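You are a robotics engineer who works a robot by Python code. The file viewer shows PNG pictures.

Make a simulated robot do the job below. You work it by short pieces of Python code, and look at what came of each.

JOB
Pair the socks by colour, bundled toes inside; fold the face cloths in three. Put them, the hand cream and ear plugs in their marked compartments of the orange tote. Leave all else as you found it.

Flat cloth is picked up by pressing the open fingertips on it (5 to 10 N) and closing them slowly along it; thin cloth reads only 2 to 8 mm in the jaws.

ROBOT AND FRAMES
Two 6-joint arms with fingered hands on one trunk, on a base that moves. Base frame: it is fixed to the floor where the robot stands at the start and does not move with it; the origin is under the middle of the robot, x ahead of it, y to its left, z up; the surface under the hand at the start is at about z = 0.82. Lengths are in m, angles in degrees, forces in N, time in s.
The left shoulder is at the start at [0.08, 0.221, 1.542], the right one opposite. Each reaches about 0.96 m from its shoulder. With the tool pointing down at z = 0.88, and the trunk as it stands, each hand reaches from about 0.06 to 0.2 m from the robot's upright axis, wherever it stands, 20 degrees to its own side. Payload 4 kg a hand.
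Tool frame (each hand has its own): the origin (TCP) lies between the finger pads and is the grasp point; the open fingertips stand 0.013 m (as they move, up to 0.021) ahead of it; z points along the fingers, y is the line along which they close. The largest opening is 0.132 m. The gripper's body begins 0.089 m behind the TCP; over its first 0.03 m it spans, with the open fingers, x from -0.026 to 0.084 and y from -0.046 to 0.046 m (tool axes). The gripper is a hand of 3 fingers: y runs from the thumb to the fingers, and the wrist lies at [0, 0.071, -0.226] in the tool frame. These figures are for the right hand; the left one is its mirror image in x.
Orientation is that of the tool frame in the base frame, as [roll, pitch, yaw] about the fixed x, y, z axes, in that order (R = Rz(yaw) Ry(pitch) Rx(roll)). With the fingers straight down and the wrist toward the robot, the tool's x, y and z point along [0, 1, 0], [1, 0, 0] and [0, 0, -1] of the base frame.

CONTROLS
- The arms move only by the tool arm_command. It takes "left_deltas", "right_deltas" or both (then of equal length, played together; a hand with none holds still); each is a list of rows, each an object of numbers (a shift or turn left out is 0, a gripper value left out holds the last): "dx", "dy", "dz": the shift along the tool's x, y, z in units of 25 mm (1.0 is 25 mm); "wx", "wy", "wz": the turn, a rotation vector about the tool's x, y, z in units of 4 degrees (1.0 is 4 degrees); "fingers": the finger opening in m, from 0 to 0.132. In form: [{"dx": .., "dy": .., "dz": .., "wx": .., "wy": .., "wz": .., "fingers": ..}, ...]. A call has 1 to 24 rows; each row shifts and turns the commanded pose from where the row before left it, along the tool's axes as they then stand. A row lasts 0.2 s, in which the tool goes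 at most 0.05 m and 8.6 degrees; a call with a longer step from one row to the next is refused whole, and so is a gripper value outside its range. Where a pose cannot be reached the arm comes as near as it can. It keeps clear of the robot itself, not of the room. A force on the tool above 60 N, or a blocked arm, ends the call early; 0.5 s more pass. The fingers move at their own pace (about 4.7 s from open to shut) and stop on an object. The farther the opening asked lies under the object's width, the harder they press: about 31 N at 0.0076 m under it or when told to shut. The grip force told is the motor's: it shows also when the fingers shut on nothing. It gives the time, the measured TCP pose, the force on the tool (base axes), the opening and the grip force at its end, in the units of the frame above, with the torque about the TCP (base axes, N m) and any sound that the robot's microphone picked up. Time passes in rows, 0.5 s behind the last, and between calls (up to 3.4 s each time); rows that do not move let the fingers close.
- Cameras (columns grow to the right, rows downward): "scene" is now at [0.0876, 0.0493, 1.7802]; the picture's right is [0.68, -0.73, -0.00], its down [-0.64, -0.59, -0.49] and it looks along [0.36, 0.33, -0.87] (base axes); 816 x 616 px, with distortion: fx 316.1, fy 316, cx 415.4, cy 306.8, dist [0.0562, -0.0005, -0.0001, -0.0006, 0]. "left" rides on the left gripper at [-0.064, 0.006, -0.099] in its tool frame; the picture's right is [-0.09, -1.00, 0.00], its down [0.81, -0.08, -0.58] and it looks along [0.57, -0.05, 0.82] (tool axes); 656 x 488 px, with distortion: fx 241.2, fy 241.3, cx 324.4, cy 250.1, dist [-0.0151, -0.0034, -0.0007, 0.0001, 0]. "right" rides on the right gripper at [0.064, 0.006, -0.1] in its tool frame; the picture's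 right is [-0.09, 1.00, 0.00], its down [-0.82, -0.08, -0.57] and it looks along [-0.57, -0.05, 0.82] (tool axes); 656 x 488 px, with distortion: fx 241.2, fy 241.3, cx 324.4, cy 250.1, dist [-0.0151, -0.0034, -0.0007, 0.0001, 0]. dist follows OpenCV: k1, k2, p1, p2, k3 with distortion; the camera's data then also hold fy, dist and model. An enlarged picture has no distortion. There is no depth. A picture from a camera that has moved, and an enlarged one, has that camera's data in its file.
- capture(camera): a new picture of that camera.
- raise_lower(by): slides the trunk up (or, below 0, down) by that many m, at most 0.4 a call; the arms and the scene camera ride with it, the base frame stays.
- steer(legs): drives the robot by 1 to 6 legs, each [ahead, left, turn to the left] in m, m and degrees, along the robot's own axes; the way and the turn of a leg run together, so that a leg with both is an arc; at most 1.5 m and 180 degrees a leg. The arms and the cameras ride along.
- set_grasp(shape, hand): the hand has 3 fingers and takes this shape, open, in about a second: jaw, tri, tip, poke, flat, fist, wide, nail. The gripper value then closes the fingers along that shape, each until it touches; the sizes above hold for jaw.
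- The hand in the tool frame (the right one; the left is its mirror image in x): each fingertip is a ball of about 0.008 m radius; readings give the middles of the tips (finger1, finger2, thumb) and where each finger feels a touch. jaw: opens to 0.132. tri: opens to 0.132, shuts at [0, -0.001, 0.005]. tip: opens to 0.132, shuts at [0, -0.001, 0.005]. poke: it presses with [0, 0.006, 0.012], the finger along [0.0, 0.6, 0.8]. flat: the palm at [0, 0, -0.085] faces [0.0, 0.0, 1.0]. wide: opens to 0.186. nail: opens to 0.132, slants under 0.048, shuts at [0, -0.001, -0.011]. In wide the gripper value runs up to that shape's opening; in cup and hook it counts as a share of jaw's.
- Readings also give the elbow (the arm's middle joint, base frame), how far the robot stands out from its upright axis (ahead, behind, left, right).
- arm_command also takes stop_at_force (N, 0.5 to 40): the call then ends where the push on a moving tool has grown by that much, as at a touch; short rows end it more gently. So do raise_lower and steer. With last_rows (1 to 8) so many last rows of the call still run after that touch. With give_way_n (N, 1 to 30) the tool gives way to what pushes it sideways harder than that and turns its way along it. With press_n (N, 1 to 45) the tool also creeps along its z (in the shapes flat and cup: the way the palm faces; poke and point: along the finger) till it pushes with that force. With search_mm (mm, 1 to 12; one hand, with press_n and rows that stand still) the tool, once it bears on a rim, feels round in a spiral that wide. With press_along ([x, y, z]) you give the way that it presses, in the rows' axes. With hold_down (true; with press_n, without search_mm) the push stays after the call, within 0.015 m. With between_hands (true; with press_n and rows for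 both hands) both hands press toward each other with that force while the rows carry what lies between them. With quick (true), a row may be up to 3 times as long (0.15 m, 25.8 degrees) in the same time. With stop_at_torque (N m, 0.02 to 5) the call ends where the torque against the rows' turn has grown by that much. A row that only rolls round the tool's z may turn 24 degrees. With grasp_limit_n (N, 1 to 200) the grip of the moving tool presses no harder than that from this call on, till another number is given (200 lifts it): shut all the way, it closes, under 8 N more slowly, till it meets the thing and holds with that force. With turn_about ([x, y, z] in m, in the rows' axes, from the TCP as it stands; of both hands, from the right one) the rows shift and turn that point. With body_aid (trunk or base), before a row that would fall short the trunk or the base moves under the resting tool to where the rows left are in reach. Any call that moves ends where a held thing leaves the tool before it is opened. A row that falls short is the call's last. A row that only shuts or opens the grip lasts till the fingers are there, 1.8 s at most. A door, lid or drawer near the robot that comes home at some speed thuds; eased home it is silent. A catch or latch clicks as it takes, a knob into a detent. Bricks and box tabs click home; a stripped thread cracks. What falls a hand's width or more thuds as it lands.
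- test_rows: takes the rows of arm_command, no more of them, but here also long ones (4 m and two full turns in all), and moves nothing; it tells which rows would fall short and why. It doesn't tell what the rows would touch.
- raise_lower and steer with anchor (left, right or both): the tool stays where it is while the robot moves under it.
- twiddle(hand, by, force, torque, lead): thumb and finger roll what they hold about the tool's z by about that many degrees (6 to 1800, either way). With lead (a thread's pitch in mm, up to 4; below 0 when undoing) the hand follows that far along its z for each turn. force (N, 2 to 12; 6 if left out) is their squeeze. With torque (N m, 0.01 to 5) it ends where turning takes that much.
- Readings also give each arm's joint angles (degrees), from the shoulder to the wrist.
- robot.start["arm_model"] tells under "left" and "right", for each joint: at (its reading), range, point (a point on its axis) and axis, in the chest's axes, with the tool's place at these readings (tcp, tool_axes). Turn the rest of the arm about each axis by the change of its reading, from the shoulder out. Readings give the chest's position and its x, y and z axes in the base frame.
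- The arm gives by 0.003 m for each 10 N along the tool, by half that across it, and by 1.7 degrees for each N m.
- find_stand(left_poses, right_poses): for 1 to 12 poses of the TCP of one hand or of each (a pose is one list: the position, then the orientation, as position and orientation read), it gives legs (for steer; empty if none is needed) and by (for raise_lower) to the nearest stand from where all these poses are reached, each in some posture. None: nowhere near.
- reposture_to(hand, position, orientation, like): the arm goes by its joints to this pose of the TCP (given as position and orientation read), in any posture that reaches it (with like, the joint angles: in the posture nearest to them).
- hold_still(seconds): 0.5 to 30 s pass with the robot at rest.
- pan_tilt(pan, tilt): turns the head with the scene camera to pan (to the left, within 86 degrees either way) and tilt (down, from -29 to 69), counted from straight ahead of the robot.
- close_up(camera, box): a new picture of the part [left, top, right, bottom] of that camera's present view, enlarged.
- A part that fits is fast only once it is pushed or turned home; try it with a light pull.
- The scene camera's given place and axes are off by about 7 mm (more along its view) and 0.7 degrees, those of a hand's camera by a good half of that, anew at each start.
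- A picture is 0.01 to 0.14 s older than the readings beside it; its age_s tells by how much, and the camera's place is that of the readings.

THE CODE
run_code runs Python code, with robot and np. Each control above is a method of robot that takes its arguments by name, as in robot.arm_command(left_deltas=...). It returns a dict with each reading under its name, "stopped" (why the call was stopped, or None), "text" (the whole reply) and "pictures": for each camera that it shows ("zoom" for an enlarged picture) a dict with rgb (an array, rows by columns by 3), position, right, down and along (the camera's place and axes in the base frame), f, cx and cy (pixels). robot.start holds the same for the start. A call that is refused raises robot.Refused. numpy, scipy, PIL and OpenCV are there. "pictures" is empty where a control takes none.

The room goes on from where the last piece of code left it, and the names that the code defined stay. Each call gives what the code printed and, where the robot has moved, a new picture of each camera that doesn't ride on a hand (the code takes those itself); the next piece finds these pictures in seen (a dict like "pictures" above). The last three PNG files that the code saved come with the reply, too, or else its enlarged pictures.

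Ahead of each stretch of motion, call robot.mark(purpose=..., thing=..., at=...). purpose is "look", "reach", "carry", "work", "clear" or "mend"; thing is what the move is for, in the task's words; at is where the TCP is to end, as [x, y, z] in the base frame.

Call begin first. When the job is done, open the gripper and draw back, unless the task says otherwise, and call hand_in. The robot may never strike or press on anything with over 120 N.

Request:
begin()

```text
The code runs in /workdir/runs/start0.
t: 0.0
left_position: [0.728, 0.2217, 1.0022]
left_orientation: [151.4, 0.1, 89.9]
left_wrist_force: [0.0, 0.0, 0.0]
left_torque: [0.0, 0.0, 0.0]
left_width: 0.1318
left_grasp_force: 0.0
left_shape: jaw
left_fingertips: [[-0.0126, 0.0733, 0.0046], [0.0117, 0.0744, 0.005], [0.0008, -0.0751, 0.004]]
left_joint angles: [0.0, 36.8, 0.0, 55.0, 0.0, -103.0, 0.0]
left_elbow: [0.335, 0.221, 1.264]
right_position: [0.5576, 0.1063, 1.0015]
right_orientation: [-179.9, 0.1, 90.0]
right_wrist_force: [0.0, 0.0, 0.0]
right_torque: [0.0, 0.0, 0.0]
right_width: 0.1318
right_grasp_force: 0.1
right_shape: jaw
right_fingertips: [[0.0124, 0.0743, 0.0049], [-0.0119, 0.0745, 0.0049], [0.0002, -0.0744, 0.0041]]
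right_joint angles: [-30.9, 47.4, 0.0, 34.5, 21.5, -115.9, 34.4]
right_elbow: [0.339, -0.066, 1.316]
trunk travel left (down, up): [-0.794, 0.046]
robot x, y, heading: [0.0013, 0.0025, -0.2]
stands out: [0.81, 0.29, 0.29, 0.32]
chest position: [0.0055, 0.0015, 1.5416]
chest axes: [[1.0, 0.0, -0.0035], [0.0, 1.0, -0.001], [0.0035, 0.001, 1.0]]
head pan, tilt: [42.8, 60.5]
at 0 s; pictures: scene
```

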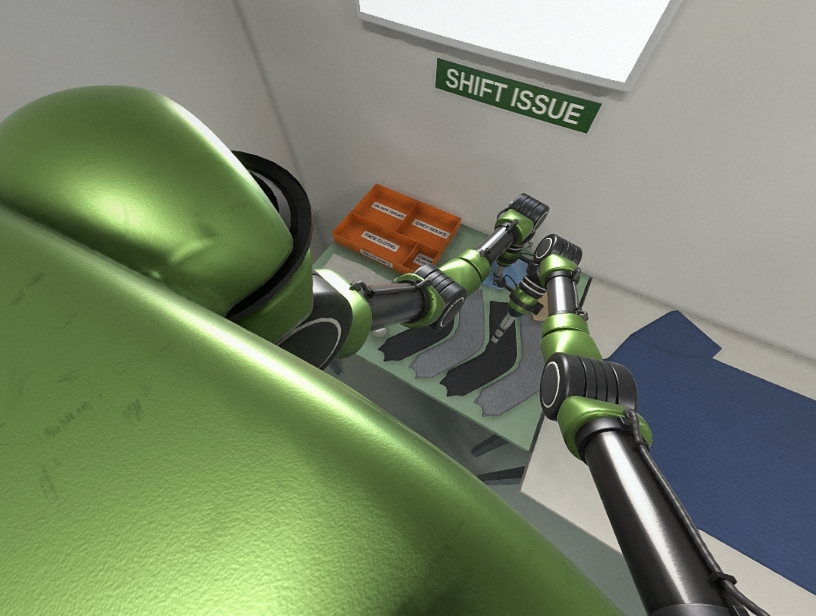

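```python
from PIL import Image
import json
print({k:(v if k not in('pictures','text') else None) for k,v in robot.start.items()})
def save(p,name):
    Image.fromarray(p['rgb']).save(name)
r=robot.close_up(camera='scene',box=[300,160,620,460]); z0=r['pictures']['zoom']; save(z0,'z0.png')
print({k:v for k,v in z0.items() if k!='rgb'})
l0=robot.capture(camera='left')['pictures']['left']; save(l0,'l0.png')
r0=robot.capture(camera='right')['pictures']['right']; save(r0,'r0.png')
print({k:v for k,v in l0.items() if k!='rgb'})
```

```text
{'stopped': None, 'text': None, 't': 0.0, 'left_position': [0.728, 0.2217, 1.0022], 'left_orientation': [151.4, 0.1, 89.9], 'left_wrist_force': [0.0, 0.0, 0.0], 'left_torque': [0.0, 0.0, 0.0], 'left_width': 0.1318, 'left_grasp_force': 0.0, 'left_shape': 'jaw', 'left_fingertips': [[-0.0126, 0.0733, 0.0046], [0.0117, 0.0744, 0.005], [0.0008, -0.0751, 0.004]], 'left_joint angles': [0.0, 36.8, 0.0, 55.0, 0.0, -103.0, 0.0], 'left_elbow': [0.335, 0.221, 1.264], 'right_position': [0.5576, 0.1063, 1.0015], 'right_orientation': [-179.9, 0.1, 90.0], 'right_wrist_force': [0.0, 0.0, 0.0], 'right_torque': [0.0, 0.0, 0.0], 'right_width': 0.1318, 'right_grasp_force': 0.1, 'right_shape': 'jaw', 'right_fingertips': [[0.0124, 0.0743, 0.0049], [-0.0119, 0.0745, 0.0049], [0.0002, -0.0744, 0.0041]], 'right_joint angles': [-30.9, 47.4, 0.0, 34.5, 21.5, -115.9, 34.4], 'right_elbow': [0.339, -0.066, 1.316], 'trunk travel left (down, up)': [-0.794, 0.046], 'robot x, y, heading': [0.0013, 0.0025, -0.2], 'stands out': [0.81, 0.29, 0.29, 0.32], 'chest position': [0.0055, 0.0015, 1.5416], 'chest axes': [[1.0, 0.0, -0.0035], [0.0, 1.0, -0.001], [0.0035, 0.001, 1.0]], 'head pan, tilt': [42.8, 60.5], 'pictures': None, 'arm_model': {'left': {'at': [0.0, 36.77, 0.0, 55.04,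 0.01, -103.05, -0.01], 'range': [[-107.0, 107.0], [-66.0, 124.0], [0.0, 0.0], [2.0, 147.0], [-164.0, 164.0], [-115.0, 115.0], [-172.0, 172.0]], 'point': [[0.0742, 0.2193, 0.1042], [0.0745, 0.2194, 0.0006], [0.1422, 0.2194, -0.0893], [0.3304, 0.2196, -0.2761], [0.4411, 0.2197, -0.3102], [0.6735, 0.2197, -0.3021], [0.6601, 0.2197, -0.3708]], 'axis': [[-0.0035, -0.001, 1.0], [0.0, -1.0, -0.001], [0.0, 0.0, 0.0], [0.0, -1.0, -0.001], [-0.9994, 0.0, -0.0351], [0.0, -1.0, -0.0007], [0.1914, -0.0007, 0.9815]], 'slides': [False, False, False, False, False, False, False], 'tcp': [0.7209, 0.2198, -0.5337], 'tool_axes': [[0.0001, 1.0, 0.0007], [0.8749, -0.0004, 0.4843], [0.4843, 0.0005, -0.8749]]}, 'right': {'at': [-30.94, 47.36, 0.0, 34.47, 21.46, -115.85, 34.39], 'range': [[-107.0, 107.0], [-66.0, 124.0], [0.0, 0.0], [2.0, 147.0], [-164.0, 164.0], [-115.0, 115.0], [-172.0, 172.0]], 'point': [[0.0742, -0.2224, 0.1038], [0.0745, -0.2223, 0.0002], [0.1458, -0.1797, -0.0757], [0.334, -0.067, -0.2248], [0.4225, -0.0141, -0.2776], [0.6201, 0.1043, -0.3098], [0.5754, 0.1043, -0.3636]], 'axis': [[0.0035, 0.001, -1.0], [0.5141, -0.8577, 0.001], [0.0, 0.0, 0.0], [0.5141, -0.8577, 0.001], [0.8495, 0.509, -0.1385], [0.4352, -0.8246, -0.3614], [-0.6388, 0.0001, -0.7694]], 'slides': [False, False, False, False, False, False, False], 'tcp': [0.5505, 0.1044, -0.5358], 'tool_axes': [[-0.0008, 1.0, 0.0008], [1.0, 0.0008, 0.0052], [0.0052, 0.0008, -1.0]]}}}
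{'position': array([0.0876, 0.0493, 1.7802]), 'right': array([ 0.6798, -0.7334, -0.0017]), 'down': array([-0.6403, -0.5924, -0.4889]), 'along': array([ 0.3576,  0.3335, -0.8723]), 'f': 653.1, 'cx': 319.2, 'cy': 299.5, 'age_s': 0.017}
{'position': array([0.685 , 0.1572, 1.0924]), 'right': array([-0.8743, -0.0938, -0.4761]), 'down': array([-0.342 ,  0.8152,  0.4675]), 'along': array([ 0.3443,  0.5716, -0.7448]), 'f': 241.2, 'cx': 324.4, 'cy': 250.1, 'fy': 241.3, 'dist': array([-0.0151, -0.0034, -0.0007,  0.0001,  0.    ]), 'model': 'radial', 'age_s': 0.021}
at 0 s; pictures: z0.png, l0.png, r0.png
```

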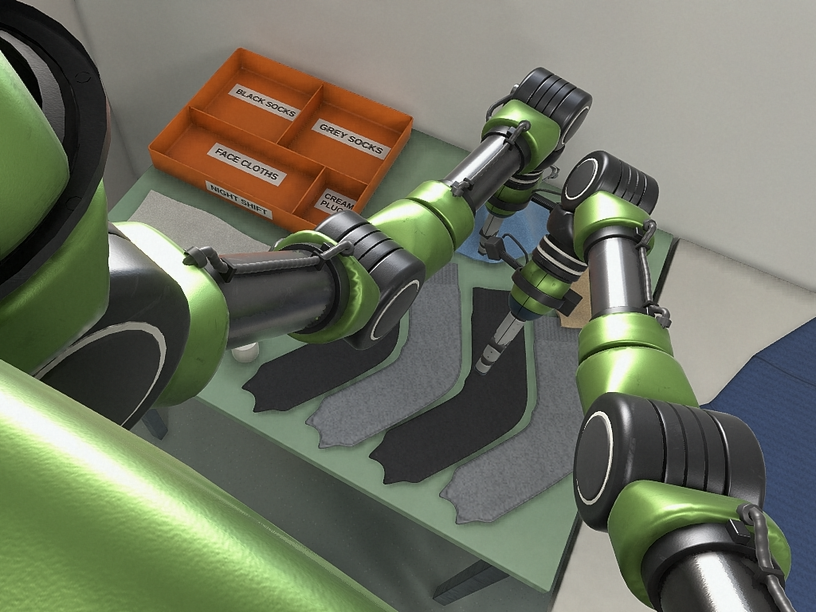

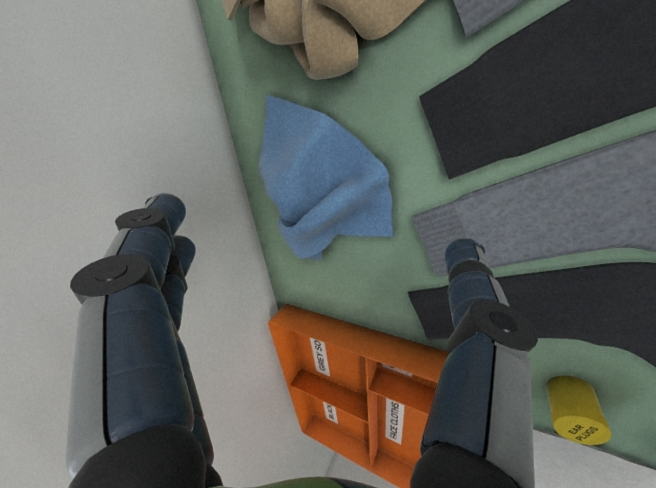

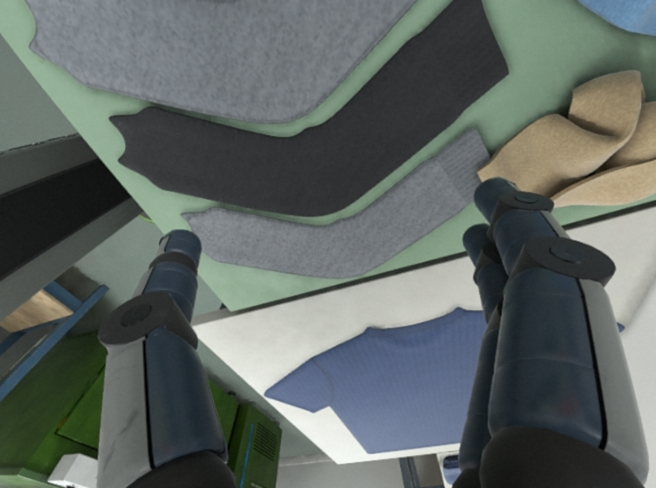

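```python
r=robot.close_up(camera='scene',box=[320,170,480,300]); save(r['pictures']['zoom'],'z1.png')
r=robot.close_up(camera='scene',box=[340,270,560,440]); save(r['pictures']['zoom'],'z2.png')
r=robot.close_up(camera='left',box=[180,0,480,300]); save(r['pictures']['zoom'],'z3.png')
```

```text
at 0 s; pictures: z1.png, z2.png, z3.png
```

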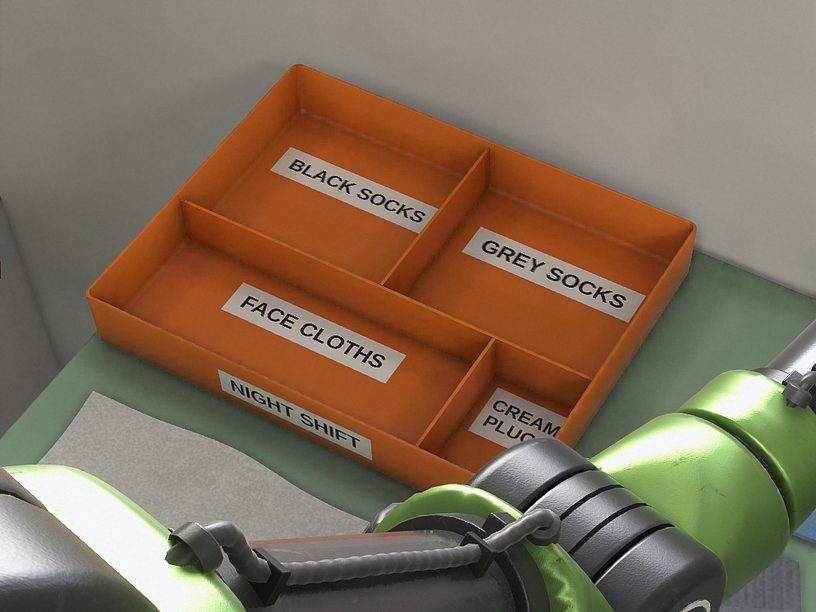

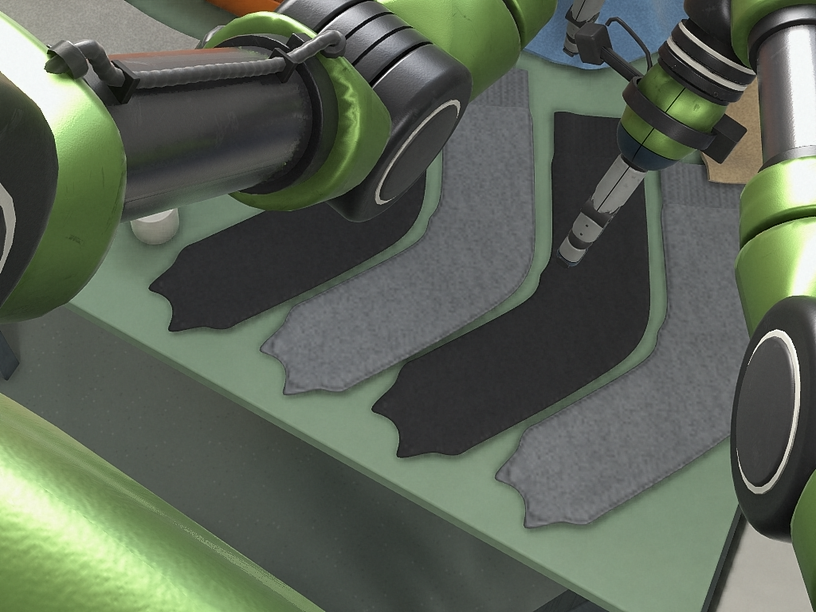

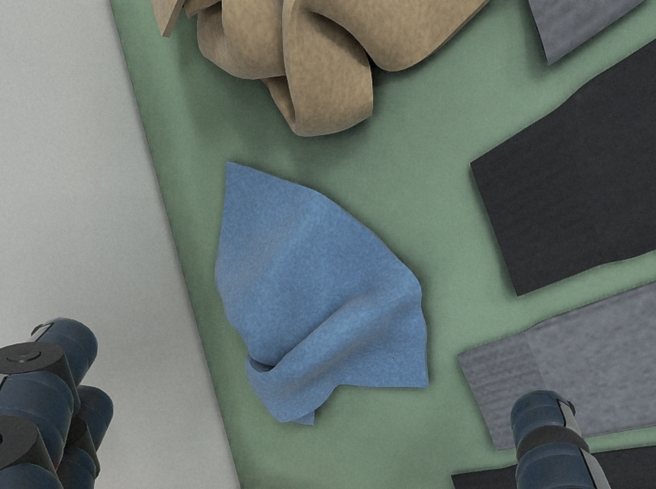

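```python
import cv2
from scipy.spatial.transform import Rotation as Rot
from PIL import ImageDraw
def Kd(p):
    K=np.array([[p['f'],0,p['cx']],[0,p.get('fy',p['f']),p['cy']],[0,0,1.]])
    d=np.array(p.get('dist',np.zeros(5)),float)
    return K,d
def Rc(p): return np.array([p['right'],p['down'],p['along']],float)
def ray(p,u,v):
    K,d=Kd(p)
    x=cv2.undistortPointsIter(np.array([[[u,v]]],float),K,d,None,None,(cv2.TERM_CRITERIA_COUNT|cv2.TERM_CRITERIA_EPS,50,1e-9))[0,0]
    w=Rc(p).T@np.array([x[0],x[1],1.]); return w/np.linalg.norm(w)
def bp(p,u,v,z=0.82):
    w=ray(p,u,v); o=np.array(p['position']); return o+w*(z-o[2])/w[2]
def proj(p,P):
    K,d=Kd(p); P=np.atleast_2d(P).astype(float)
    Q=(P-np.array(p['position']))@Rc(p).T
    zz=np.maximum(Q[:,2],1e-4)
    x=Q[:,0]/zz;y=Q[:,1]/zz; r2=x*x+y*y
    k=1+d[0]*r2+d[1]*r2**2+d[4]*r2**3
    xd=x*k+2*d[2]*x*y+d[3]*(r2+2*x*x); yd=y*k+d[2]*(r2+2*y*y)+2*d[3]*x*y
    uv=np.stack([K[0,0]*xd+K[0,2],K[1,1]*yd+K[1,2]],1)
    uv[(Q[:,2]<1e-3)|(r2>4.5)]=-1e4
    return uv
def tri(obs):
    A=np.zeros((3,3));b=np.zeros(3)
    for p,u,v in obs:
        w=ray(p,u,v);M=np.eye(3)-np.outer(w,w);A+=M;b+=M@np.array(p['position'])
    X=np.linalg.solve(A,b)
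    return X,[np.linalg.norm(np.cross(X-np.array(p['position']),ray(p,u,v))) for p,u,v in obs]
def ortho(p,x0,x1,y0,y1,z=0.82,s=1000,name=None,grid=0.05,gain=1.0):
    W=int((y1-y0)*s);H=int((x1-x0)*s)
    yy,xx=np.meshgrid(y1-(np.arange(W)+.5)/s,x1-(np.arange(H)+.5)/s)
    uv=proj(p,np.stack([xx.ravel(),yy.ravel(),np.full(xx.size,z)],1)).astype(np.float32)
    im=cv2.remap(p['rgb'],uv[:,0].reshape(H,W),uv[:,1].reshape(H,W),cv2.INTER_CUBIC)
    if gain!=1: im=(255*(im/255.)**(1/gain)).astype(np.uint8)
    I=Image.fromarray(im).convert('RGBA')
    if grid:
        O=Image.new('RGBA',I.size,(0,0,0,0));D=ImageDraw.Draw(O)
        for x in np.arange(np.ceil(x0/grid-1e-6)*grid,x1,grid):
            D.line([(0,(x1-x)*s),(W,(x1-x)*s)],fill=(255,255,0,70));D.text((2,(x1-x)*s-11),'%.2f'%x,fill=(255,0,0,255))
        for y in np.arange(np.ceil(y0/grid-1e-6)*grid,y1,grid):
            D.line([((y1-y)*s,0),((y1-y)*s,H)],fill=(255,255,0,70));D.text(((y1-y)*s+2,2),'%.2f'%y,fill=(255,0,0,255))
        I=Image.alpha_composite(I,O)
    I=I.convert('RGB')
    if name:I.save(name)
    return I
ortho(z0,0.25,0.95,-0.2,0.95,name='o0.png')
ortho(l0,0.25,0.95,-0.2,0.95,name='o1.png')
ortho(r0,0.25,0.95,-0.2,0.95,name='o2.png')
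```

```text
at 0 s; pictures: o0.png, o1.png, o2.png
```

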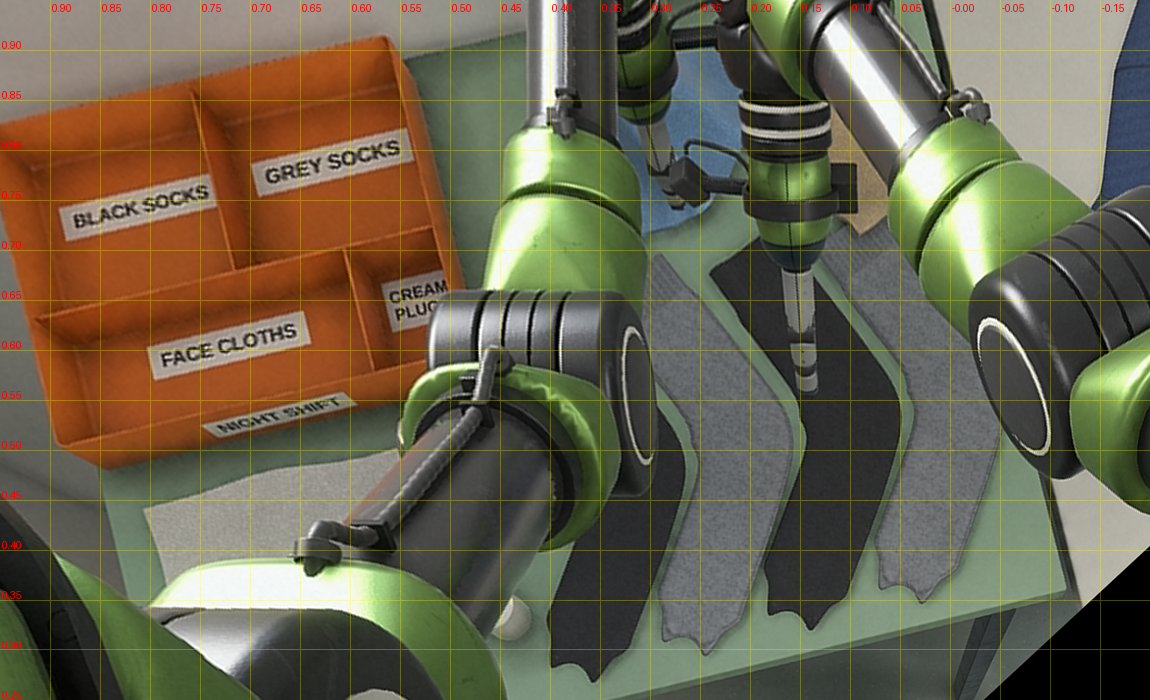

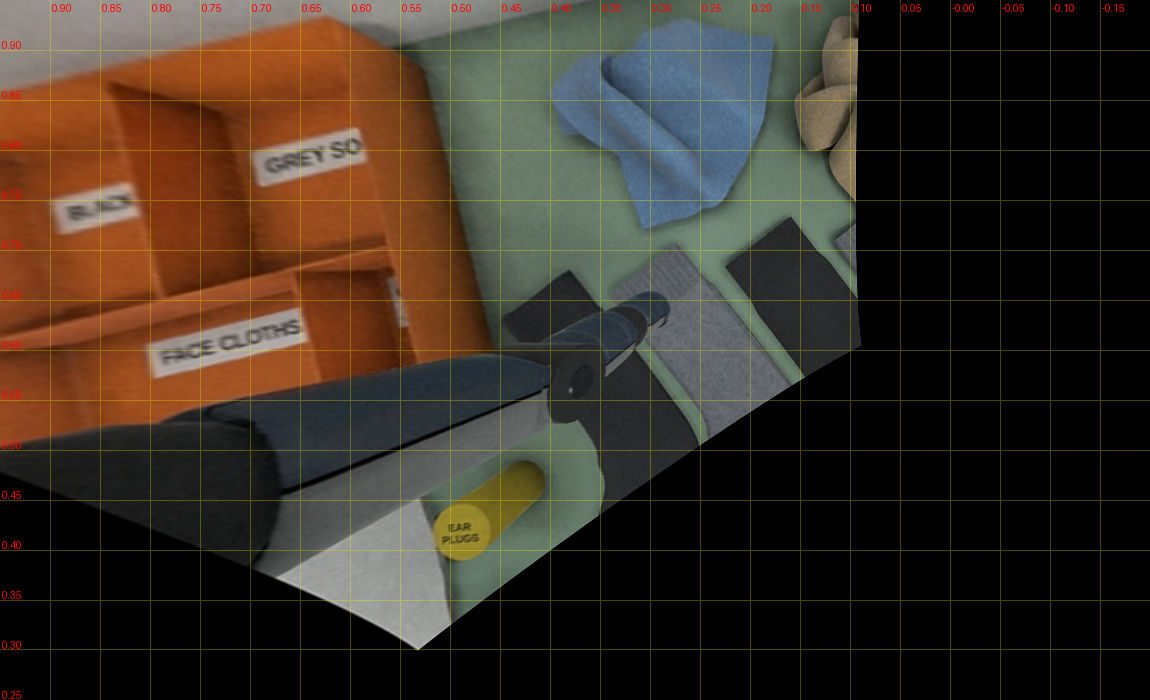

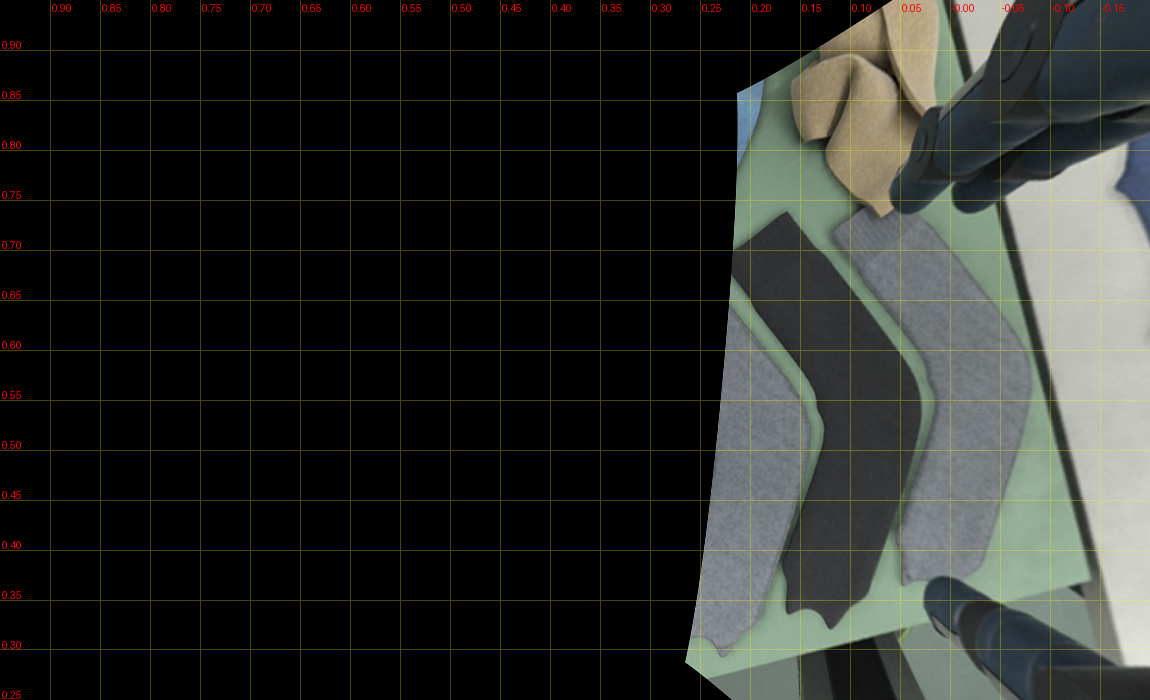

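```python
from scipy.optimize import least_squares
AM=robot.start['arm_model']
def fk(hand,q,full=False):
    m=AM[hand];R=np.eye(3);t=np.zeros(3);pts=[]
    for i in range(7):
        ax=np.array(m['axis'][i]);p=np.array(m['point'][i])
        pts.append(R@p+t)
        if i==2: continue
        Ri=Rot.from_rotvec(ax/np.linalg.norm(ax)*np.radians(q[i]-m['at'][i])).as_matrix()
        t=t+R@(p-Ri@p);R=R@Ri
    P=R@np.array(m['tcp'])+t;T=R@np.array(m['tool_axes']).T
    return (P,T,pts) if full else (P,T)
IDX=[0,1,3,4,5,6]
def _rodr(a,th):
    K=np.array([[0,-a[2],a[1]],[a[2],0,-a[0]],[-a[1],a[0],0]]);return np.eye(3)+np.sin(th)*K+(1-np.cos(th))*K@K
_AX={h:[np.array(AM[h]['axis'][i])/max(1e-9,np.linalg.norm(AM[h]['axis'][i])) for i in range(7)] for h in AM}
_PT={h:np.array(AM[h]['point']) for h in AM}
def fkj(hand,q):
    m=AM[hand];R=np.eye(3);t=np.zeros(3);ps=[];axs=[]
    for i in IDX:
        ax=_AX[hand][i];p=_PT[hand][i]
        ps.append(R@p+t);axs.append(R@ax)
        Ri=_rodr(ax,np.radians(q[i]-m['at'][i]))
        t=t+R@(p-Ri@p);R=R@Ri
    P=R@np.array(m['tcp'])+t;T=R@np.array(m['tool_axes']).T
    axs=np.array(axs);ps=np.array(ps)
    J=np.vstack([np.cross(axs,P-ps).T,axs.T])
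    return P,T,J
def ik(hand,P,T,q0,it=60):
    rg=np.array(AM[hand]['range']);q=np.array(q0,float)
    for k in range(it):
        p,t,J=fkj(hand,q)
        e=np.r_[P-p,0.3*Rot.from_matrix(T@t.T).as_rotvec()];J=J.copy();J[3:]*=0.3
        if np.linalg.norm(e)<2e-4:break
        dq=np.degrees(J.T@np.linalg.solve(J@J.T+1e-4*np.eye(6),e))
        dq*=min(1,20/np.abs(dq).max())
        q[IDX]+=dq;q=np.clip(q,rg[:,0],rg[:,1])
    return q,np.linalg.norm(e)
def Rdown(ydir,tilt=0,side=0):
    # tool z down; tool y (thumb->fingers) points at azimuth ydir; tilt>0: fingers(z) lean toward +y tool; side: lean toward +x tool
    a=np.radians(ydir);y=np.array([np.cos(a),np.sin(a),0]);z=np.array([0,0,-1.]);x=np.cross(y,z)
    R=np.stack([x,y,z],1)
    return R@Rot.from_euler('x',-tilt,degrees=True).as_matrix()@Rot.from_euler('y',side,degrees=True).as_matrix()
def margin(hand,q):
    rg=np.array(AM[hand]['range']);return min(np.minimum(q-rg[:,0],rg[:,1]-q)[IDX])
import time
t0=time.time()
seeds={'left':[[0,37,0,55,0,-100,0],[0,20,0,70,40,-80,90],[0,20,0,70,-40,-80,-90],[0,20,0,70,0,-50,160],[0,20,0,70,0,-50,-160]]}
for ch in [1.54,1.44,1.36]:
  for yd in [0,45,90,135,180,-135,-90,-45]:
    print('chest',ch,'ydir',yd)
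    for y in [0.4,0.2,0.0,-0.15]:
        s=''
        for x in np.arange(0.25,0.91,0.1):
            best=None
            for sd in seeds['left']:
                q,e=ik('left',np.array([x,y,0.83-ch]),Rdown(yd),sd,30)
                if e<1e-3 and (best is None or margin('left',q)>best):best=margin('left',q)
            s+=' %3s'%('--' if best is None else int(best))
        print('   y',y,s)
print(time.time()-t0)
```

```text
chest 1.54 ydir 0
   y 0.4    4   2   7  --  --  --  --
   y 0.2   --  --   0  --  --  --  --
   y 0.0    7   4  10  --  --  --  --
   y -0.15   17  19  --  --  --  --  --
chest 1.54 ydir 45
   y 0.4   --  --   6  --  --  --  --
   y 0.2    6   6   8  22  --  --  --
   y 0.0   29  23  23  --  --  --  --
   y -0.15   41  37  16  --  --  --  --
chest 1.54 ydir 90
   y 0.4    4  10  17  --  --  --  --
   y 0.2   27  27  29  35  --  --  --
   y 0.0   45  52  49  40  --  --  --
   y -0.15   35  50  47  --  --  --  --
chest 1.54 ydir 135
   y 0.4   24  33  41  46  --  --  --
   y 0.2   31  45  57  58  24  --  --
   y 0.0    6   4  18  29  --  --  --
   y -0.15   27   7  --  14  --  --  --
chest 1.54 ydir 180
   y 0.4   42  49  36  30  --  --  --
   y 0.2   12   1  --  --  --  --  --
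   y 0.0   42  54  42  37  --  --  --
   y -0.15   32  45  48  --  --  --  --
chest 1.54 ydir -135
   y 0.4   --  15  26  35  --  --  --
   y 0.2   33  46  54  58  20  --  --
   y 0.0   21  30  39  38  --  --  --
   y -0.15   19  28  18  --  --  --  --
chest 1.54 ydir -90
   y 0.4   42  48  45  44  --  --  --
   y 0.2   20  23  26  33  --  --  --
   y 0.0    2   8  17  --  --  --  --
   y -0.15    6  16  --  --  --  --  --
chest 1.54 ydir -45
   y 0.4   25  20  20  --  --  --  --
   y 0.2    3   3   7  20  --  --  --
   y 0.0   --  --   8  --  --  --  --
   y -0.15    5  16  --  --  --  --  --
chest 1.44 ydir 0
   y 0.4   --  --  --  --  --  --  --
   y 0.2   --  --  --  --  --  --  --
   y 0.0   --  --  --   1  --  --  --
   y -0.15    2   0   5  --  --  --  --
chest 1.44 ydir 45
   y 0.4   --  --  --  --  --  --  --
   y 0.2   --  --  --  --  --  --  --
   y 0.0   16  10   8  13  --  --  --
   y -0.15   27  23  22  --  --  --  --
chest 1.44 ydir 90
   y 0.4   --  --   2  11  --  --  --
   y 0.2   15  15  16  20  30  --  --
   y 0.0   31  39  35  36  31  --  --
   y -0.15   27  39  48  48  --  --  --
chest 1.44 ydir 135
   y 0.4   11  20  27  35  43  --  --
   y 0.2   23  31  43  46  49  --  --
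   y 0.0    3   1  12  20  28  --  --
   y -0.15   20   4  --   3  --  --  --
chest 1.44 ydir 180
   y 0.4   29  36  27  21  18  --  --
   y 0.2    7  --  --  --  --  --  --
   y 0.0   33  39  33  26  24  --  --
   y -0.15   31  40  48  45  --  --  --
chest 1.44 ydir -135
   y 0.4   --  10  19  25  32  --  --
   y 0.2   24  32  41  44  51  --  --
   y 0.0    8  17  25  33  34  --  --
   y -0.15    4  13  23  29  --  --  --
chest 1.44 ydir -90
   y 0.4   29  35  31  33  37  --  --
   y 0.2    7   9  12  17  28  --  --
   y 0.0   --  --   0  11  --  --  --
   y -0.15   --  --   5  --  --  --  --
chest 1.44 ydir -45
   y 0.4   12   6   5   9  --  --  --
   y 0.2   --  --  --  --  --  --  --
   y 0.0   --  --  --   0  --  --  --
   y -0.15   --  --   1  --  --  --  --
chest 1.36 ydir 0
   y 0.4   --  --  --  --  --  --  --
   y 0.2   --  --  --  --  --  --  --
   y 0.0   --  --  --  --  --  --  --
   y -0.15   --  --  --  --  --  --  --
chest 1.36 ydir 45
   y 0.4   --  --  --  --  --  --  --
   y 0.2   --  --  --  --   0  --  --
   y 0.0    6   0  --   1  16  --  --
   y -0.15   17  13  12  17  --  --  --
chest 1.36 ydir 90
   y 0.4   --  --  --   0  13  --  --
   y 0.2    5   4   6  10  18  --  --
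   y 0.0   18  27  24  26  32  --  --
   y -0.15   21  33  36  39  23  --  --
chest 1.36 ydir 135
   y 0.4    1  10  17  24  34  --  --
   y 0.2    9  18  31  35  41  40  --
   y 0.0    1   0   9  16  22  23  --
   y -0.15   15   2  --   1   9  --  --
chest 1.36 ydir 180
   y 0.4   16  23  22  16  14  15  --
   y 0.2    5  --  --  --  --  --  --
   y 0.0   20  27  27  21  18  21  --
   y -0.15   20  29  37  37  37  --  --
chest 1.36 ydir -135
   y 0.4   --   7  15  20  26  31  --
   y 0.2   10  19  30  33  39  38  --
   y 0.0   --   7  15  23  34  --  --
   y -0.15   --   3  12  23  --  --  --
chest 1.36 ydir -90
   y 0.4   16  24  21  22  29  --  --
   y 0.2   --  --   2   7  16  --  --
   y 0.0   --  --  --  --  16  --  --
   y -0.15   --  --  --   9  --  --  --
chest 1.36 ydir -45
   y 0.4    2  --  --  --  10  --  --
   y 0.2   --  --  --  --  --  --  --
   y 0.0   --  --  --  --  --  --  --
   y -0.15   --  --  --  --  --  --  --
15.64922046661377
at 0 s; pictures: none, as the robot has not moved
```

```python
r=robot.close_up(camera='right',box=[440,20,656,240]); save(r['pictures']['zoom'],'z1.png')
r=robot.close_up(camera='left',box=[500,340,656,488]); save(r['pictures']['zoom'],'z2.png')
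r=robot.close_up(camera='right',box=[0,0,330,300]); save(r['pictures']['zoom'],'z3.png')
```

```text
at 0 s; pictures: z1.png, z2.png, z3.png
```

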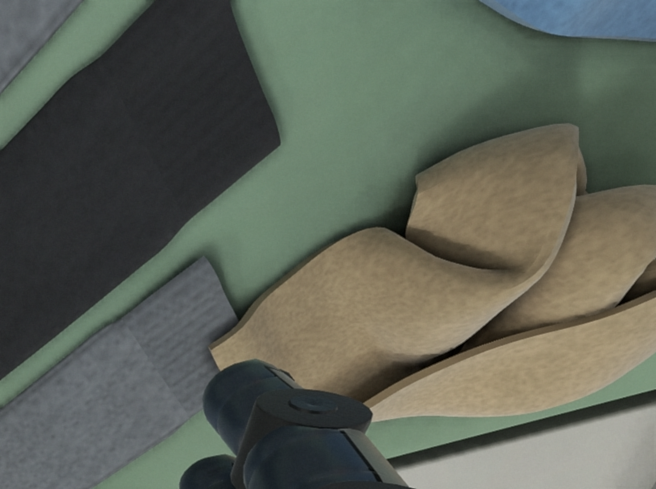

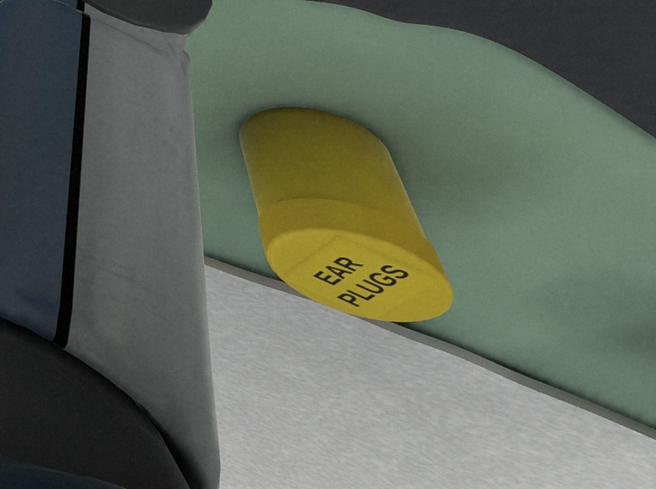

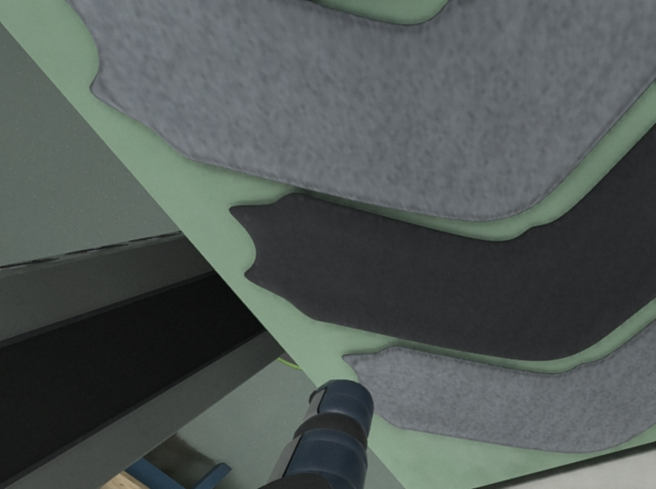

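```python
from scipy.spatial.transform import Slerp
S=dict(robot.start)
def upd(r):
    global S
    for k,v in r.items():
        if k not in('pictures',): S[k]=v
    return r
def pose(h):
    return np.array(S[h+'_position'],float),Rot.from_euler('xyz',S[h+'_orientation'],degrees=True).as_matrix()
def eul(R): return list(np.round(Rot.from_matrix(R).as_euler('xyz',degrees=True),2))
def to_rows(P0,R0,seq):
    rows=[];P,R=P0.copy(),R0.copy()
    for it in seq:
        p,r=it[0],it[1]
        d=R.T@(np.array(p)-P)/0.025;w=np.degrees(Rot.from_matrix(R.T@r).as_rotvec())/4
        row=dict(dx=float(d[0]),dy=float(d[1]),dz=float(d[2]),wx=float(w[0]),wy=float(w[1]),wz=float(w[2]))
        if len(it)>2 and it[2] is not None: row['fingers']=float(it[2])
        rows.append(row);P,R=np.array(p,float),r
    return rows
def line(P0,R0,P1,R1,n,f=None,ease=True):
    sl=Slerp([0,1],Rot.from_matrix([R0,R1]));out=[]
    for i in range(1,n+1):
        t=i/n
        if ease: t=0.5*t+0.5*(3*t*t-2*t**3)
        out.append((P0+(np.array(P1)-P0)*t,sl(t).as_matrix(),f))
    return out
def nrows(P0,R0,P1,R1,v=0.035,w=6.5):
    return int(max(1,np.ceil(np.linalg.norm(np.array(P1)-P0)/v),np.ceil(np.degrees(Rot.from_matrix(R0.T@R1).magnitude())/w)))
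def brief(r,hands=('left','right')):
    print('t',r.get('t'),'stopped',r.get('stopped'))
    for h in hands:
        print(' ',h,r[h+'_position'],r[h+'_orientation'],'F',r[h+'_wrist_force'],'w',r[h+'_width'],'g',r[h+'_grasp_force'],'q',r[h+'_joint angles'])
def cmd(L=None,R=None,test=False,quiet=False,**kw):
    a={}
    if L: a['left_deltas']=to_rows(*pose('left'),L)
    if R: a['right_deltas']=to_rows(*pose('right'),R)
    if test:
        r=robot.test_rows(**a);print(r['text']);return r
    r=upd(robot.arm_command(**a,**kw))
    if not quiet: brief(r,[h for h,x in(('left',L),('right',R)) if x])
    return r
PL,RL=pose('left');PR,RR=pose('right')
tl=(np.array([0.50,0.36,1.02]),Rdown(115));tr=(np.array([0.48,-0.34,1.02]),Rdown(-115))
n=20
L=line(PL,RL,*tl,n);Rr=line(PR,RR,*tr,n)
cmd(L,Rr,test=True)
for h,seq in(('left',L),('right',Rr)):
    q=np.array(S[h+'_joint angles'])
    for p,r,_ in seq:
        q,e=ik(h,p-np.array(S['chest position']),r,q);print(h,np.round(q),round(e,4))
```

```text
right hand would fall short: row 1, 2, 3, 4, 5, 6, 7, 9 (row 1: joint 5 at its end (1 is at the shoulder); short by 0.011 m and 3.0 degrees; another posture of the arm reaches the last pose; with body_aid the robot looks for a place from which the rows are in reach)
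left fingertips at the last pose, as now bent (base frame): [[0.478, 0.431, 1.017], [0.456, 0.42, 1.017], [0.53, 0.291, 1.018]]
right fingertips at the last pose, as now bent (base frame): [[0.458, -0.414, 1.015], [0.436, -0.404, 1.015], [0.51, -0.274, 1.017]]
left [   1.   37.    0.   55.    1. -103.    3.] 0.0
left [   1.   35.    0.   57.    3. -105.    6.] 0.0
left [   2.   34.    0.   59.    5. -107.   11.] 0.0
left [   3.   32.    0.   62.    8. -108.   15.] 0.0
left [   4.   31.    0.   65.   10. -110.   21.] 0.0
left [   5.   29.    0.   68.   13. -111.   27.] 0.0
left [   6.   28.    0.   71.   17. -112.   33.] 0.0
left [   8.   26.    0.   74.   20. -113.   39.] 0.0
left [   9.   24.    0.   76.   23. -113.   46.] 0.0
left [  11.   23.    0.   79.   26. -113.   53.] 0.0
left [  13.   21.    0.   82.   29. -113.   59.] 0.0
left [  14.   19.    0.   84.   31. -112.   65.] 0.0
left [  16.   18.    0.   87.   33. -111.   71.] 0.0
left [  18.   16.    0.   89.   35. -110.   77.] 0.0
left [  20.   15.    0.   91.   37. -109.   82.] 0.0
left [  22.   14.    0.   93.   39. -108.   86.] 0.0
left [  24.   12.    0.   94.   40. -107.   91.] 0.0
left [  25.   11.    0.   95.   40. -106.   94.] 0.0
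left [  26.   10.    0.   97.   41. -106.   97.] 0.0
left [  28.   10.    0.   97.   42. -105.  100.] 0.0
right [ -30.   45.    0.   38.   23. -115.   37.] 0.011
right [ -28.   41.    0.   45.   25. -115.   41.] 0.0252
right [ -26.   37.    0.   52.   28. -115.   46.] 0.0352
right [ -24.   34.    0.   59.   30. -115.   51.] 0.0415
right [ -22.   30.    0.   65.   32. -115.   56.] 0.0441
right [ -19.   27.    0.   70.   34. -115.   61.] 0.0437
right [ -16.   24.    0.   76.   36. -115.   65.] 0.0405
right [ -12.   21.    0.   80.   38. -115.   70.] 0.0351
right [  -9.   18.    0.   84.   39. -115.   74.] 0.0282
right [  -5.   16.    0.   88.   40. -115.   78.] 0.0201
right [  -1.   13.    0.   91.   41. -115.   81.] 0.0112
right [   2.   11.    0.   94.   42. -115.   85.] 0.002
right [   6.   10.    0.   97.   42. -114.   88.] 0.0
right [  10.    9.    0.   98.   42. -112.   90.] 0.0
right [  14.    8.    0.  100.   42. -111.   93.] 0.0
right [  17.    7.    0.  101.   42. -110.   95.] 0.0
right [  20.    6.    0.  102.   42. -108.   97.] 0.0
right [  22.    6.    0.  102.   42. -107.   98.] 0.0
right [  25.    6.    0.  102.   42. -106.  100.] 0.0
right [  26.    6.    0.  103.   42. -105.  101.] 0.0
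at 0 s; pictures: scene
```

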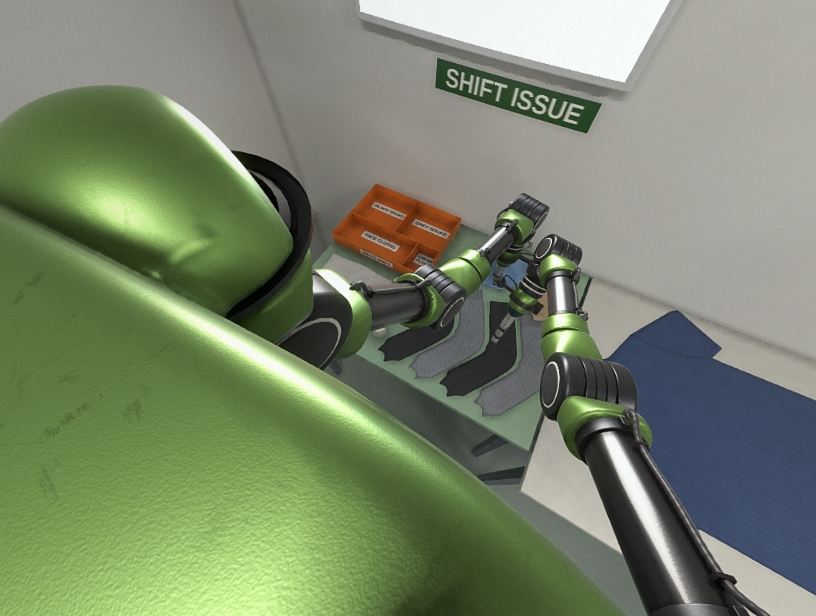

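```python
def chest(): return np.array(S['chest position'],float),np.array(S['chest axes'],float).T
def wfk(h,q):
    c,C=chest();p,t,_=fkj(h,q);return c+C@p,C@t
def wik(h,P,R,q0=None):
    c,C=chest()
    return ik(h,C.T@(np.array(P)-c),C.T@R,S[h+'_joint angles'] if q0 is None else q0)
def jline(h,P1,R1,n,f=None,q1=None,start=None):
    P0,R0=pose(h) if start is None else start
    q0,_=wik(h,P0,R0) if start is not None else (np.array(S[h+'_joint angles'],float),0)
    q1,e=wik(h,P1,R1,q0 if q1 is None else q1)
    if e>2e-3: print('IK short',h,e,np.round(q1))
    p0,r0=wfk(h,q0);p1,r1=wfk(h,q1)
    out=[]
    for i in range(1,n+1):
        t=i/n;t=0.5*t+0.5*(3*t*t-2*t**3)
        p,r=wfk(h,q0+(q1-q0)*t)
        p=p+(1-t)*(P0-p0)+t*(np.array(P1)-p1)
        dr=(1-t)*Rot.from_matrix(R0@r0.T).as_rotvec()+t*Rot.from_matrix(R1@r1.T).as_rotvec()
        out.append((p,Rot.from_rotvec(dr).as_matrix()@r,f))
    return out
tl=(np.array([0.50,0.34,1.02]),Rdown(115));tr=(np.array([0.46,-0.32,1.02]),Rdown(-115))
L=jline('left',*tl,20);Rr=jline('right',*tr,20,q1=[26,6,0,103,42,-105,101])
print(np.round([p for p,_,_ in Rr],3)[::3])
r=cmd(L,Rr,test=True)
if 'short' not in r['text']:
    robot.mark(purpose='reach',thing='socks',at=[0.46,-0.32,1.02])
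    cmd(L,Rr)
    r=upd(robot.steer(legs=[[-0.012,0.115,14.0]]));print(r['text'])
    robot.mark(purpose='look',thing='socks and face cloths',at=S['right_position'])
    r=upd(robot.pan_tilt(pan=8,tilt=58))
```

```text
[[ 0.565  0.092  0.999]
 [ 0.591  0.028  0.988]
 [ 0.604 -0.06   0.98 ]
 [ 0.592 -0.153  0.979]
 [ 0.556 -0.232  0.987]
 [ 0.51  -0.286  1.001]
 [ 0.47  -0.315  1.016]]
every row is in reach
left fingertips at the last pose, as now bent (base frame): [[0.478, 0.411, 1.016], [0.456, 0.401, 1.016], [0.53, 0.271, 1.017]]
right fingertips at the last pose, as now bent (base frame): [[0.438, -0.394, 1.015], [0.416, -0.384, 1.015], [0.49, -0.254, 1.017]]
t 5.2 stopped None
  left [0.498, 0.339, 1.0209] [179.9, 0.3, -155.0] F [0.2, 0.5, -0.7] w 0.1318 g 0.1 q [25.2, 7.9, 0.0, 100.5, 41.4, -103.9, 101.7]
  right [0.4584, -0.3217, 1.0202] [-179.8, 0.1, -25.0] F [0.4, 0.2, 0.4] w 0.1318 g 0.0 q [25.6, 1.7, 0.0, 107.9, 42.0, -105.1, 102.5]
t: 7.3
left_position: [0.377, 0.5607, 1.0217]
left_orientation: [179.9, 0.0, -141.1]
left_wrist_force: [-0.2, 0.1, -0.2]
left_torque: [0.0, -0.08, 0.02]
left_width: 0.1318
left_grasp_force: 0.0
left_shape: jaw
left_fingertips: [[-0.0126, 0.0733, 0.0046], [0.0117, 0.0744, 0.005], [0.0008, -0.0751, 0.004]]
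left_joint angles: [25.2, 8.2, 0.0, 100.2, 41.5, -104.1, 101.9]
left_elbow: [0.069, 0.404, 1.176]
right_position: [0.4971, -0.0904, 1.0197]
right_orientation: [-179.8, 0.1, -11.2]
right_wrist_force: [-0.4, 0.3, 0.3]
right_torque: [-0.06, -0.05, 0.0]
right_width: 0.1318
right_grasp_force: 0.0
right_shape: jaw
right_fingertips: [[0.0124, 0.0743, 0.0049], [-0.0119, 0.0745, 0.0049], [0.0002, -0.0744, 0.0041]]
right_joint angles: [25.6, 1.7, 0.0, 107.9, 41.9, -105.1, 102.6]
right_elbow: [0.153, -0.092, 1.168]
trunk travel left (down, up): [-0.794, 0.046]
robot x, y, heading: [-0.0281, 0.1129, 13.5]
stands out: [0.58, 0.29, 0.46, 0.45]
chest position: [-0.0224, 0.1116, 1.5416]
chest axes: [[0.9706, 0.2407, -0.002], [-0.2407, 0.9706, 0.0014], [0.0023, -0.0009, 1.0]]
head pan, tilt: [42.8, 60.5]
at 9 s; pictures: scene
```

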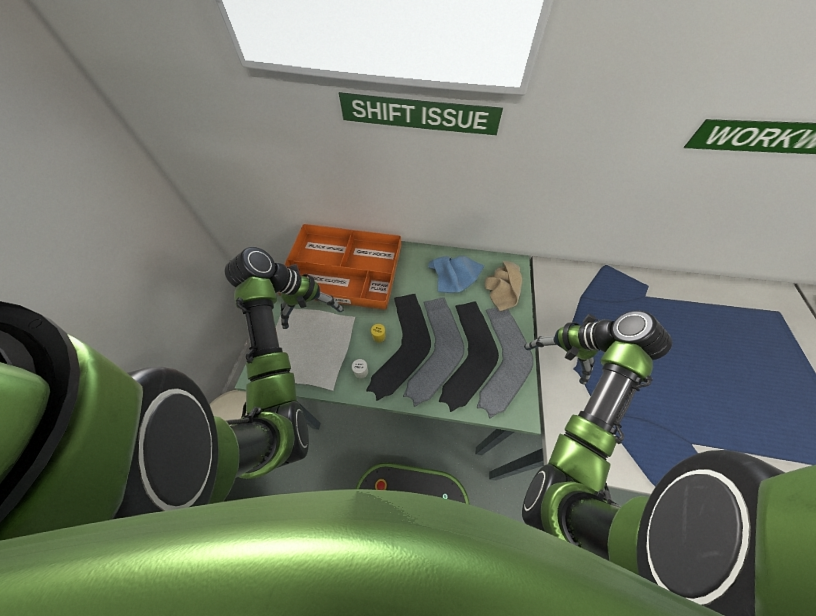

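```python
def zoom(cam,box,name=None):
    p=robot.close_up(camera=cam,box=[int(b) for b in box])['pictures']['zoom']
    if name: save(p,name)
    return p
zA=zoom('scene',[220,205,560,445],'z1.png')
zB=zoom('scene',[415,235,545,330],'z2.png')
l1=robot.capture(camera='left')['pictures']['left'];save(l1,'l1.png')
```

```text
at 9 s; pictures: z1.png, z2.png, l1.png
```

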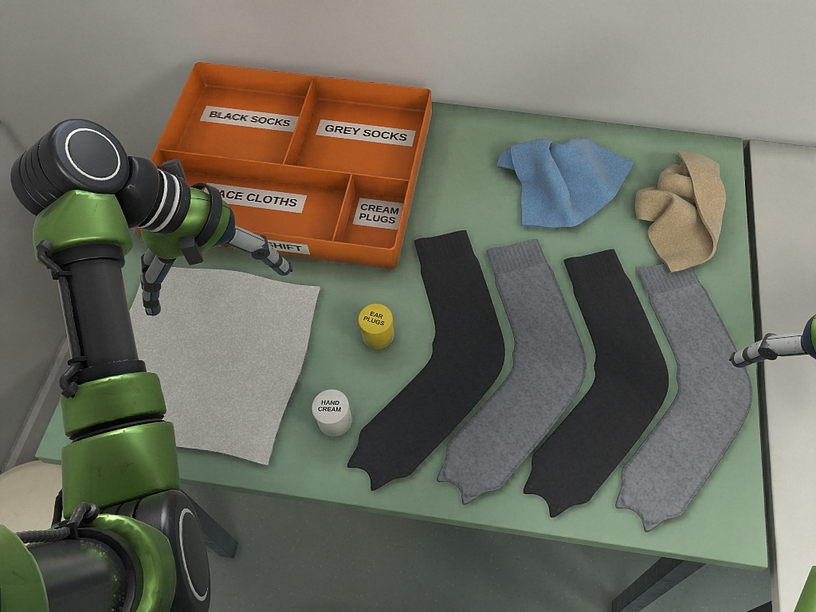

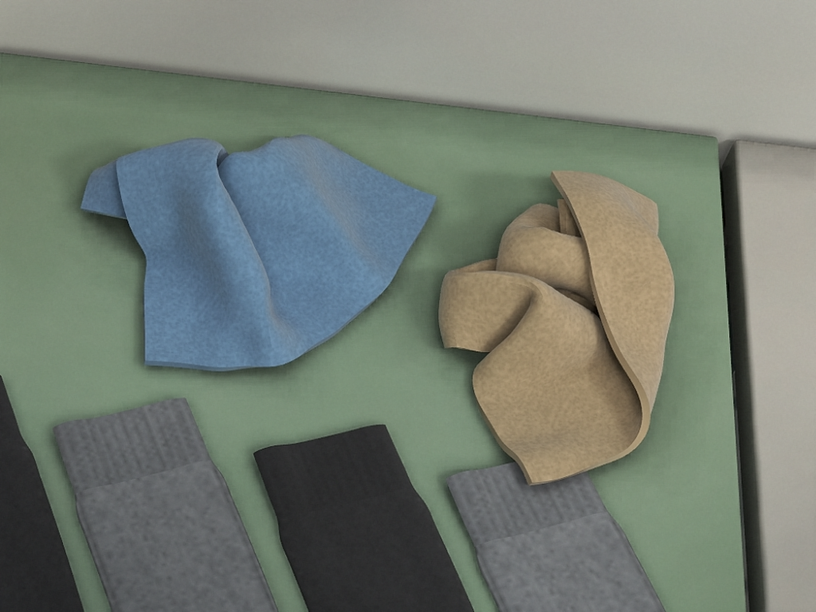

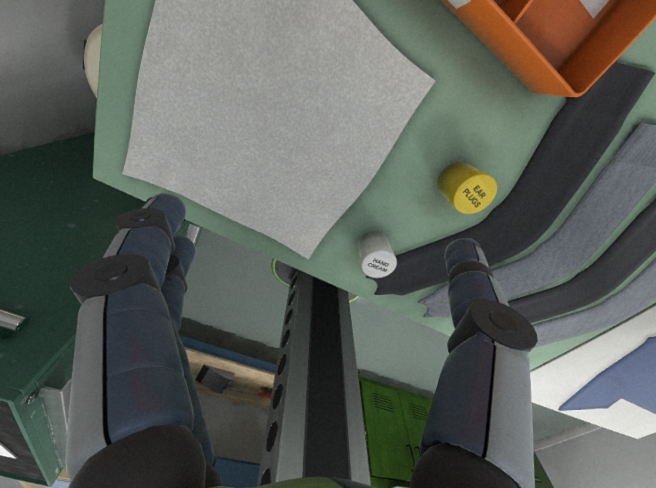

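```python
for nm,uv in dict(FL=(36,457),FR=(766,568),BR=(743,140),Bm=(435,103)).items(): print(nm,bp(zA,*uv).round(3))
TH=14.0
def setTH(t):
    global TH,RT
    TH=t;RT=Rot.from_euler('z',TH,degrees=True).as_matrix()
setTH(14.0)
def W(a,b,z): return RT@np.array([a,b,z],float)
def Tf(P): return RT.T@np.array(P,float)
def RD(yd,tilt=0,side=0): return Rdown(yd+TH,tilt,side)
def tcam(p):
    q=dict(p)
    for k in('position','right','down','along'): q[k]=RT.T@np.array(p[k])
    return q
def omap(p,a0,a1,b0,b1,name,z=0.82,s=1000,**k): return ortho(tcam(p),a0,a1,b0,b1,z=z,s=s,name=name,**k)
def tb(p,u,v,z=0.82): return Tf(bp(p,u,v,z))
omap(zA,0.28,1.02,-0.25,0.8,'o0.png',s=1200)
omap(l1,0.28,1.02,-0.25,0.8,'o1.png',s=1200)
print(Tf([-0.0281,0.1129,0]))
```

```text
FL [0.154 0.771 0.82 ]
FR [ 0.367 -0.114  0.82 ]
BR [1.014 0.042 0.82 ]
Bm [0.902 0.54  0.82 ]
[4.76721048e-05 1.16344393e-01 0.00000000e+00]
at 9 s; pictures: o0.png, o1.png
```

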